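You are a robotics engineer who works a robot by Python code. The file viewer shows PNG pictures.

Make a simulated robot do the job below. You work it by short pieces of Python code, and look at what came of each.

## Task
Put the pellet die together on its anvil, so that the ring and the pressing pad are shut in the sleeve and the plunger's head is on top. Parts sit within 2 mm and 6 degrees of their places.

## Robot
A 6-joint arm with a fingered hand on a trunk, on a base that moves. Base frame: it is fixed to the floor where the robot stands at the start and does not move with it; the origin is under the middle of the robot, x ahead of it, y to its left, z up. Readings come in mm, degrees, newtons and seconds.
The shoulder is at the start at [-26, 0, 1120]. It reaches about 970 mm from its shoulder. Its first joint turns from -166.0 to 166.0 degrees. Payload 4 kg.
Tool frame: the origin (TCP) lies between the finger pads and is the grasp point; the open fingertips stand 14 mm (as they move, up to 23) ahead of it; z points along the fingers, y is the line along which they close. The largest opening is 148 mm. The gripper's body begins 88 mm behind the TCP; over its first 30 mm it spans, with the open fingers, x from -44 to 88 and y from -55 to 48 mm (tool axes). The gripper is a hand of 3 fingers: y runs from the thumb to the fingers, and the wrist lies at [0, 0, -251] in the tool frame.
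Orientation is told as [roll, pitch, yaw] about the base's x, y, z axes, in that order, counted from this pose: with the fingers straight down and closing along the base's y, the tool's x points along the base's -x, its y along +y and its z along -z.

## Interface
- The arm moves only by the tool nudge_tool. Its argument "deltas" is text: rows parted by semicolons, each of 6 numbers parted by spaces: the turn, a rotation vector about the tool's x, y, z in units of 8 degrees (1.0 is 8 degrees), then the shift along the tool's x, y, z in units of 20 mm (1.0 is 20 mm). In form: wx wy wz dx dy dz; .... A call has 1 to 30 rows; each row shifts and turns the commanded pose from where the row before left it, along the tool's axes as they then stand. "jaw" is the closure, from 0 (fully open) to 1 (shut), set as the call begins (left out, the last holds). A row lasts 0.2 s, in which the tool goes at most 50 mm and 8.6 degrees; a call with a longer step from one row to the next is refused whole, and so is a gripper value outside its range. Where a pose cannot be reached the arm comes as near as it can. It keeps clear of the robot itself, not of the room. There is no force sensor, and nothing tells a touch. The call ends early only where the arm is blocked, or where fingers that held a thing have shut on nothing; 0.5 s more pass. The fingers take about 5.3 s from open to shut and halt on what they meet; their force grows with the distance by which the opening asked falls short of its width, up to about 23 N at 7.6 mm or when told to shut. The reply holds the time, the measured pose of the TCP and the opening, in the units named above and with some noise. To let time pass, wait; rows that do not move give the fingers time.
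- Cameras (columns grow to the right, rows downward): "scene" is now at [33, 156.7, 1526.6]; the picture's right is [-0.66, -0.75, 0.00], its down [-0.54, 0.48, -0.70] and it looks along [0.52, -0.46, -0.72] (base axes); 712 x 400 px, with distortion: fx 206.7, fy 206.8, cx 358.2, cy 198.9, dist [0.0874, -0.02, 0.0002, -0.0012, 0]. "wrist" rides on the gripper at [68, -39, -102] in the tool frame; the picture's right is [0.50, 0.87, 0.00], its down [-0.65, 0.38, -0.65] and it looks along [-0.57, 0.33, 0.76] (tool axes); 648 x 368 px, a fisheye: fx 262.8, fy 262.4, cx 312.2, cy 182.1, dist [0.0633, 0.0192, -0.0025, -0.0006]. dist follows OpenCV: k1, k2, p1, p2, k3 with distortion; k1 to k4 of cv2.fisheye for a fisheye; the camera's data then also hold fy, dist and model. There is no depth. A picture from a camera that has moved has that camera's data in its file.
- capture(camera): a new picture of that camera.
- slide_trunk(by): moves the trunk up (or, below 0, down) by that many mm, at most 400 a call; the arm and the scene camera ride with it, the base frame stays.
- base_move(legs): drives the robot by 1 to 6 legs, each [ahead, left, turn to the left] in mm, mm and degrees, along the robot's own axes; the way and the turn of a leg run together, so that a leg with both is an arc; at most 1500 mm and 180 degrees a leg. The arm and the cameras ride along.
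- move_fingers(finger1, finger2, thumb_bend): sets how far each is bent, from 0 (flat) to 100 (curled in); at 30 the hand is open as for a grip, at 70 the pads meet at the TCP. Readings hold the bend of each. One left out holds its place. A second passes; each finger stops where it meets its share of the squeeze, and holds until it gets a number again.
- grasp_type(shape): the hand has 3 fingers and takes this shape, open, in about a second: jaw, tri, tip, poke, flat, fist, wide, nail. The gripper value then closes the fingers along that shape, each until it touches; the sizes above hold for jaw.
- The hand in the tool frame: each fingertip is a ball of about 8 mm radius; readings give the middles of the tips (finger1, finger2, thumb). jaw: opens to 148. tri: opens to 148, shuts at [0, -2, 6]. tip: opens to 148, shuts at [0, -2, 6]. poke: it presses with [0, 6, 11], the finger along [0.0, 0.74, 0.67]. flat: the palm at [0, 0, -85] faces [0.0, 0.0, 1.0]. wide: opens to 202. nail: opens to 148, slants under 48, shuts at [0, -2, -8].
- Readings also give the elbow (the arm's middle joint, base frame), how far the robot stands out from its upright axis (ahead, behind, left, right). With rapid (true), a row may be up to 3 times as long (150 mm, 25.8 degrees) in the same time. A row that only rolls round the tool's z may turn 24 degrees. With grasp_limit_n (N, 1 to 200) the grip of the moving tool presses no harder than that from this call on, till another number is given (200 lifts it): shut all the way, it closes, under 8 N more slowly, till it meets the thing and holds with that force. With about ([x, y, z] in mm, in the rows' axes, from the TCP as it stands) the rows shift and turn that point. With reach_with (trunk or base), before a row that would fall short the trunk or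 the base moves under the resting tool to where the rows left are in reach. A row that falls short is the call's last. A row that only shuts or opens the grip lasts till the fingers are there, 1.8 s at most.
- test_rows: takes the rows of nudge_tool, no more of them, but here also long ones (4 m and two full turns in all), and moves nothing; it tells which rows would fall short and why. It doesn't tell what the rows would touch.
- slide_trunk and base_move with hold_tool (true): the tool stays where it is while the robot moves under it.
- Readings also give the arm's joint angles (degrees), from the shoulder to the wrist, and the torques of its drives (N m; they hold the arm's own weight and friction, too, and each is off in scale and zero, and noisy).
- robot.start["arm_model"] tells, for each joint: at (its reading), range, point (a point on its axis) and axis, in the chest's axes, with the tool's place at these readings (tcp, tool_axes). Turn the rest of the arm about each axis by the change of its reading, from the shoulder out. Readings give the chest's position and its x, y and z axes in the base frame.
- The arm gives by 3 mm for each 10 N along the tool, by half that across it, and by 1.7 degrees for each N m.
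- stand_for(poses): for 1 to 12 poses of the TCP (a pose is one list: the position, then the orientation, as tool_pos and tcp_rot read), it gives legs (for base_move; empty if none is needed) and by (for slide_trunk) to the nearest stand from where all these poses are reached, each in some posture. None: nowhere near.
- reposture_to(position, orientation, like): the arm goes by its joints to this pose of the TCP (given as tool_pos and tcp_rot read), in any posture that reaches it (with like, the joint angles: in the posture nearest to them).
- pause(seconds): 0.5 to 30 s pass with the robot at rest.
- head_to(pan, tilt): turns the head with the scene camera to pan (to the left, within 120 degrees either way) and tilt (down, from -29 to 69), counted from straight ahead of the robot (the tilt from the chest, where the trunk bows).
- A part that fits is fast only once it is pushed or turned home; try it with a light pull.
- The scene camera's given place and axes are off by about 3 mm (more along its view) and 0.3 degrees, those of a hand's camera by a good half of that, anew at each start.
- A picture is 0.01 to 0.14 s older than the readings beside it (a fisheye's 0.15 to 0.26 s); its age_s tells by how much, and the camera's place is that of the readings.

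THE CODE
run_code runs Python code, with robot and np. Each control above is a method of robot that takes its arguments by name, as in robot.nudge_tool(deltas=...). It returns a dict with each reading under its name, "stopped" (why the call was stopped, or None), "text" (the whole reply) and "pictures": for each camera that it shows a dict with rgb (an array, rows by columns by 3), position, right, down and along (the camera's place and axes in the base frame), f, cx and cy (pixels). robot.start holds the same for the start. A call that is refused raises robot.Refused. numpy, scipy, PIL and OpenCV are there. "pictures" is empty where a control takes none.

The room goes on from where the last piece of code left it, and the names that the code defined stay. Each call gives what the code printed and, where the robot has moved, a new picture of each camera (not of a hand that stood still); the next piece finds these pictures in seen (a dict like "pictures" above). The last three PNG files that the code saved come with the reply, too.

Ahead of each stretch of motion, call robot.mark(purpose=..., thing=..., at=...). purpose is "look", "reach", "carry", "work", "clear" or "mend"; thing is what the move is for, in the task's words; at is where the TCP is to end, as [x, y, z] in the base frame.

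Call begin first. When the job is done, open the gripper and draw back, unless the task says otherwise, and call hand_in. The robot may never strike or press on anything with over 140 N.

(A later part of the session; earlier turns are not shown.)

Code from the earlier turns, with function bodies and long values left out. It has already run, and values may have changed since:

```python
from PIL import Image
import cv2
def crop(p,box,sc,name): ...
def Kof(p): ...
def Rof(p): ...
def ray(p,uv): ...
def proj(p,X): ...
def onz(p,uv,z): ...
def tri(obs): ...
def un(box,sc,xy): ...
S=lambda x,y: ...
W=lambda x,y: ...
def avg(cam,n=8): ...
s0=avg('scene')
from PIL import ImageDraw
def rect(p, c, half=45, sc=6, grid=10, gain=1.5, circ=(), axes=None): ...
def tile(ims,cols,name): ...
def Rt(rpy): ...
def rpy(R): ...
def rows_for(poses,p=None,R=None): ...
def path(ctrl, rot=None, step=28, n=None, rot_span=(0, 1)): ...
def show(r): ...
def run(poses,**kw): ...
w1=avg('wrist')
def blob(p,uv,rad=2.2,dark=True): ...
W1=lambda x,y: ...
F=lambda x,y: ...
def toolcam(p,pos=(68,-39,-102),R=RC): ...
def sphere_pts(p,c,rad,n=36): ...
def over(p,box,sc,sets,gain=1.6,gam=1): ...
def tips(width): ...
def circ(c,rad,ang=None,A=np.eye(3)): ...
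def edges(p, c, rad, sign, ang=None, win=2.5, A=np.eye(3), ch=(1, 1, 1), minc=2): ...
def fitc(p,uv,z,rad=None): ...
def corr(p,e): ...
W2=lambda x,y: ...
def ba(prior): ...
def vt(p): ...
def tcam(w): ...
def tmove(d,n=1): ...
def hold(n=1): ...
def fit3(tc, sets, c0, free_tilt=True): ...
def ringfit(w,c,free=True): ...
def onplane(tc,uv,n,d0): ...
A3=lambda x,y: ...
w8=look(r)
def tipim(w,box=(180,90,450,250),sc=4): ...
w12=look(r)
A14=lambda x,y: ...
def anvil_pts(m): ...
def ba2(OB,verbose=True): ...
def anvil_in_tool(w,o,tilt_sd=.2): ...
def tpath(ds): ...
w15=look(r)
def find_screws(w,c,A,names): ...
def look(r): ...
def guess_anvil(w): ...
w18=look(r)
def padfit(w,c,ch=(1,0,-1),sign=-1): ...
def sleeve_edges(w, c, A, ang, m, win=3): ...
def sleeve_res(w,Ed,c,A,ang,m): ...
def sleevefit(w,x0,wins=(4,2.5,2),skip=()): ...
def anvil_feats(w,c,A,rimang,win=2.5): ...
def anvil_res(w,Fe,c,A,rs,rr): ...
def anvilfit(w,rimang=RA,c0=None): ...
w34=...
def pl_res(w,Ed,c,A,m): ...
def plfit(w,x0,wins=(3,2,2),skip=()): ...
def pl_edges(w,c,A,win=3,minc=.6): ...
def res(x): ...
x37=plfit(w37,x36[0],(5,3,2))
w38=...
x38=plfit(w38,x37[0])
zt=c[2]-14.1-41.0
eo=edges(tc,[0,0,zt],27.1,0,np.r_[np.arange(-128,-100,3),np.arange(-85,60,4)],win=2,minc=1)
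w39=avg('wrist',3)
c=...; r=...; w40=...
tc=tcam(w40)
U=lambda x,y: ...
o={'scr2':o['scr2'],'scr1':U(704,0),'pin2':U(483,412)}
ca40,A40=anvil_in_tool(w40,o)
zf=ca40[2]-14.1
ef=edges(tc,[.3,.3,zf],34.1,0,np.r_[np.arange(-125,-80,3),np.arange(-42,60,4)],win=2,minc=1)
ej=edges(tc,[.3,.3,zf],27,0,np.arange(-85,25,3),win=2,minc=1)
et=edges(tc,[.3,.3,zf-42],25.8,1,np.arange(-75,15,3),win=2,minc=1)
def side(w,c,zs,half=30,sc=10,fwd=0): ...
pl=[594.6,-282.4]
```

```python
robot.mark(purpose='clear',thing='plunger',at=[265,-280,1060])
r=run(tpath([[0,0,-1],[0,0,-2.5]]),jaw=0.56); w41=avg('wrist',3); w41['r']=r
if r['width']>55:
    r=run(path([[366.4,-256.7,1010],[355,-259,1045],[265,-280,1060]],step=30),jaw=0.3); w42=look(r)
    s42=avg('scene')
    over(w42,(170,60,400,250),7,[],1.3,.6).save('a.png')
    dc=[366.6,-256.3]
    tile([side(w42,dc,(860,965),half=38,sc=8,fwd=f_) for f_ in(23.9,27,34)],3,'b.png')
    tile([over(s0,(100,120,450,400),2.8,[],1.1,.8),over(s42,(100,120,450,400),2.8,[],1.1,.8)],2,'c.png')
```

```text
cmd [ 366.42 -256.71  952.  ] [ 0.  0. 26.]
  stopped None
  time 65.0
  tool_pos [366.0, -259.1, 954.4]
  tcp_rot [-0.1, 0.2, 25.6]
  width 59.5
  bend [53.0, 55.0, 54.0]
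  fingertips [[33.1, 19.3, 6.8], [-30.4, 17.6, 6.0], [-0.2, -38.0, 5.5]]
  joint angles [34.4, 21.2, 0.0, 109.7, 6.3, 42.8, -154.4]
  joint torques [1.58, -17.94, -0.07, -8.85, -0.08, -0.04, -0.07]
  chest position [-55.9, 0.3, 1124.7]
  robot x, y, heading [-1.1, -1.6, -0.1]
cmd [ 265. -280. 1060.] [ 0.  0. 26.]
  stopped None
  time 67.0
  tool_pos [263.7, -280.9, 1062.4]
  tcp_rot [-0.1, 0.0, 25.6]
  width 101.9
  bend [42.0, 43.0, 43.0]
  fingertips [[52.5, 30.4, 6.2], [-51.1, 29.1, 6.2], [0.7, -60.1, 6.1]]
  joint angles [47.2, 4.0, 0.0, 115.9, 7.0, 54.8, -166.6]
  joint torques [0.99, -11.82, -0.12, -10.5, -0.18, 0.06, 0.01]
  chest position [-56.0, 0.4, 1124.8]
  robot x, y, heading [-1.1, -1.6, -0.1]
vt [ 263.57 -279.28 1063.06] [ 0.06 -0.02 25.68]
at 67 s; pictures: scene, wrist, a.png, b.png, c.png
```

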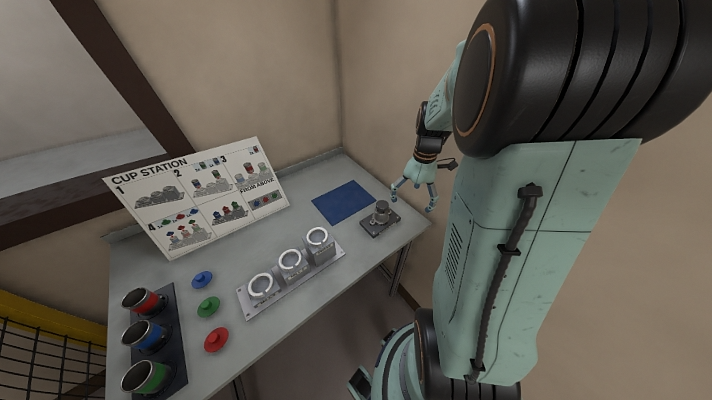

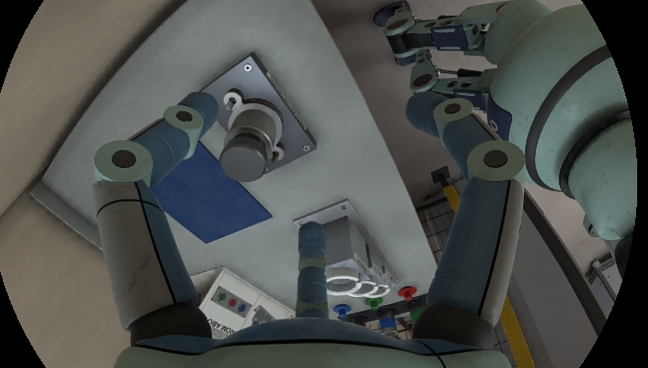

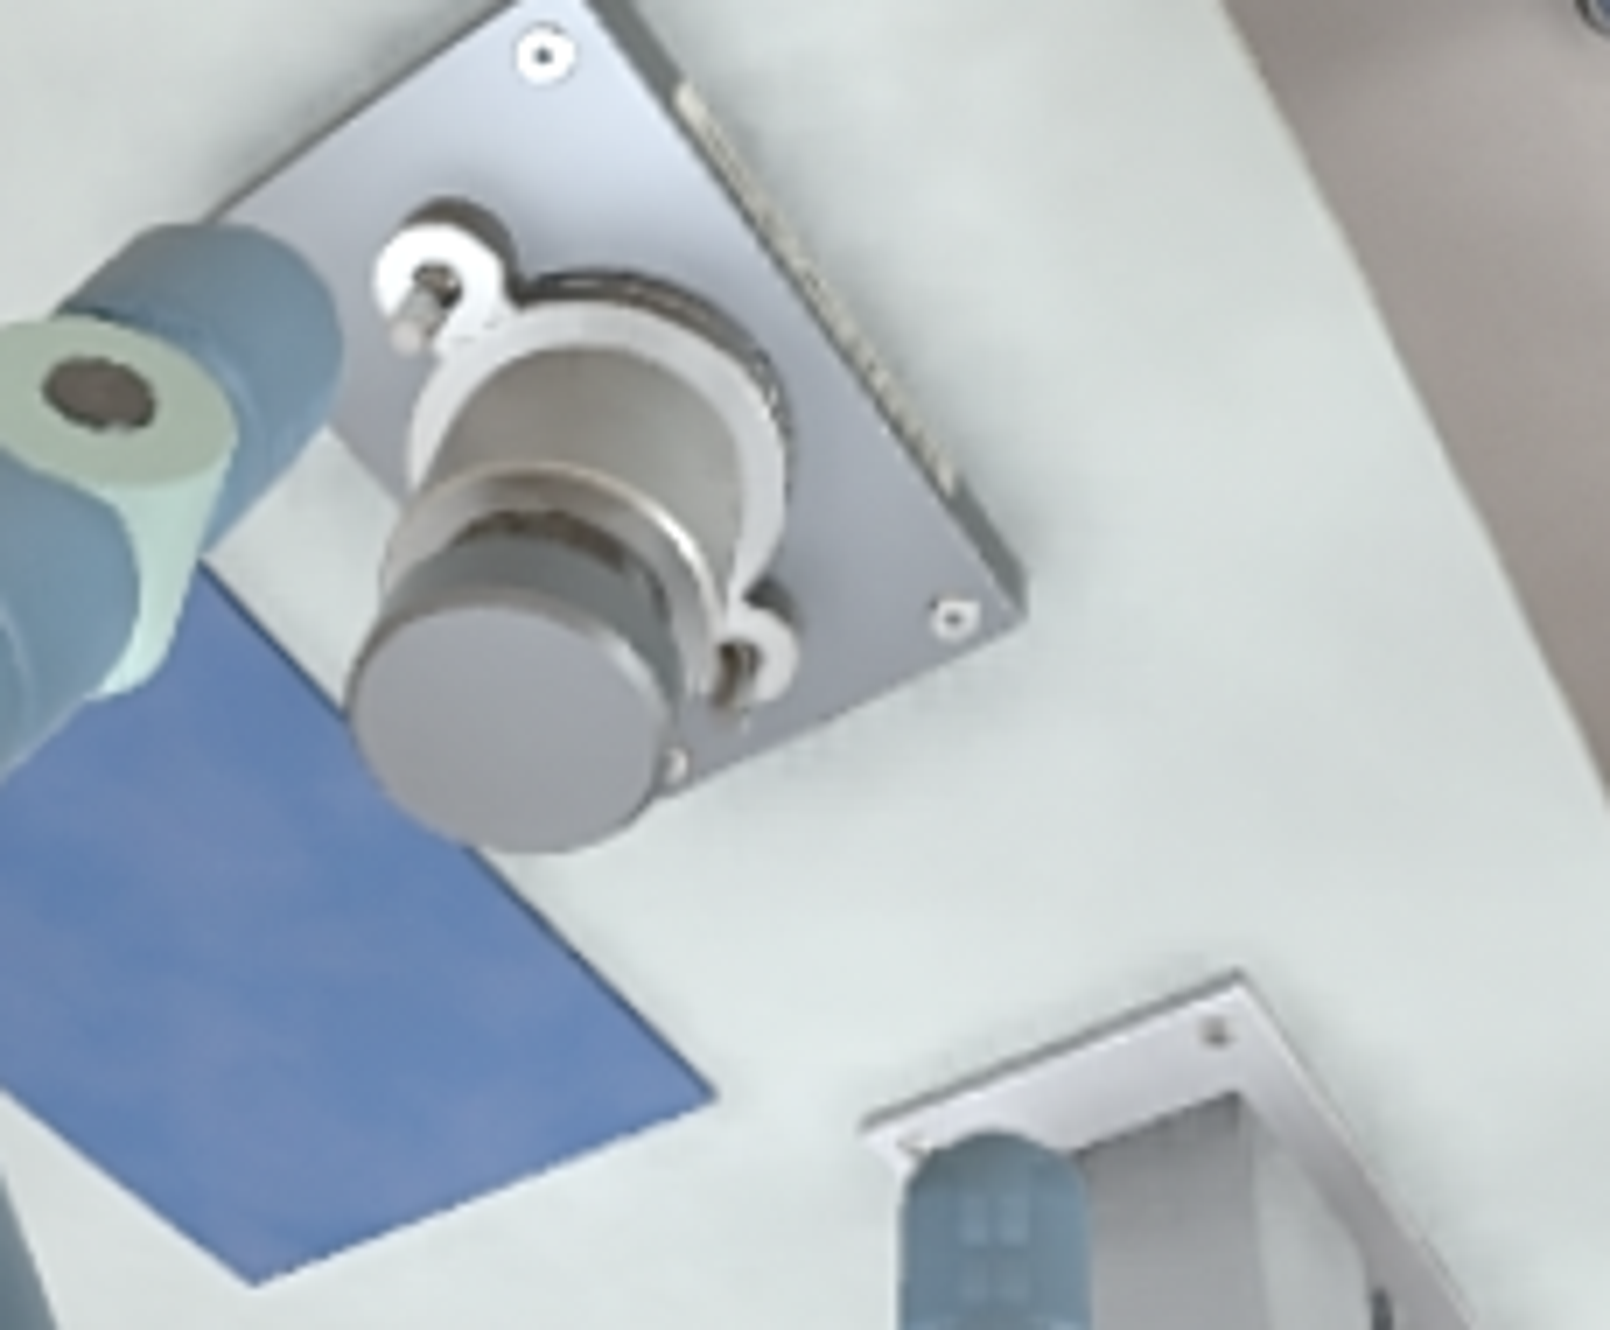

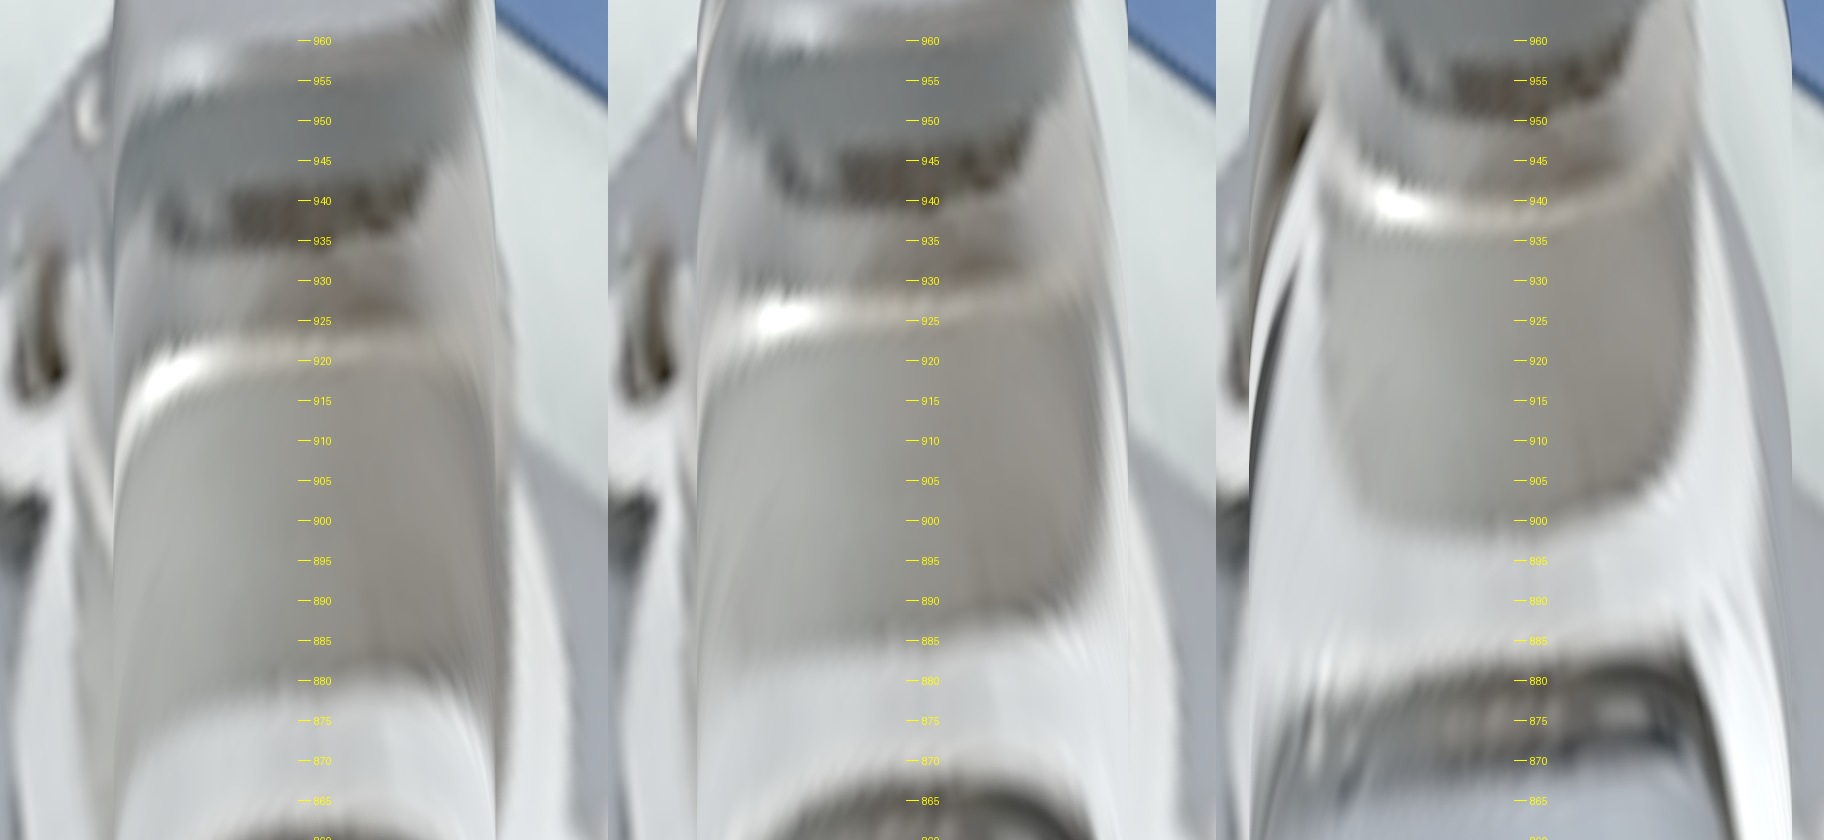

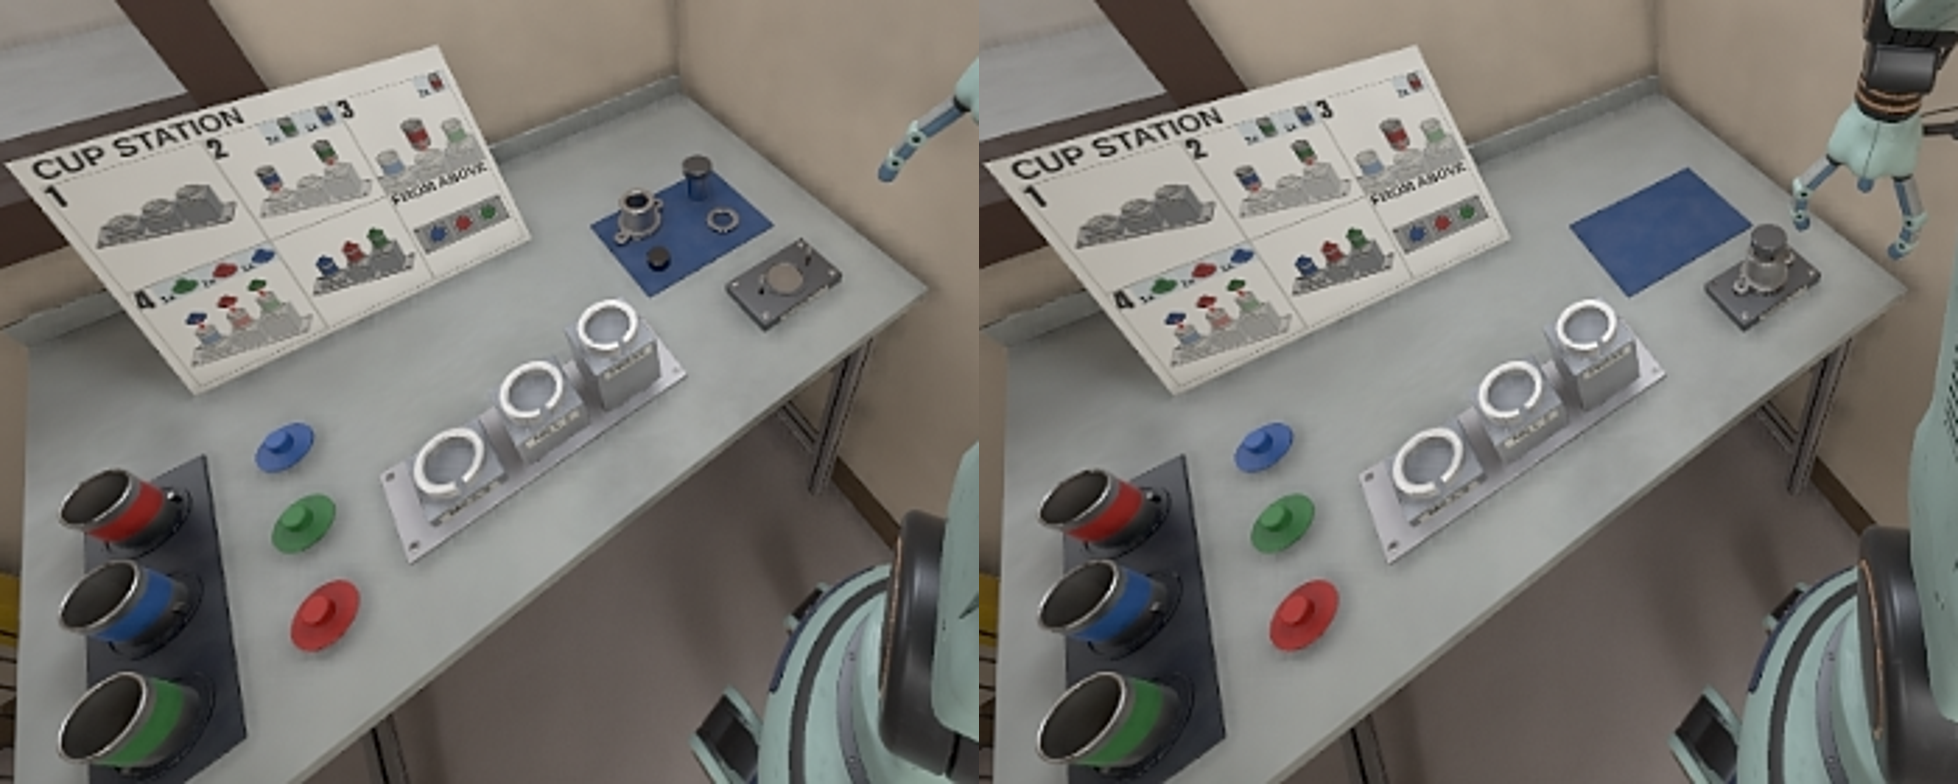

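Request:
hand_in()

```text
Handed in.
```

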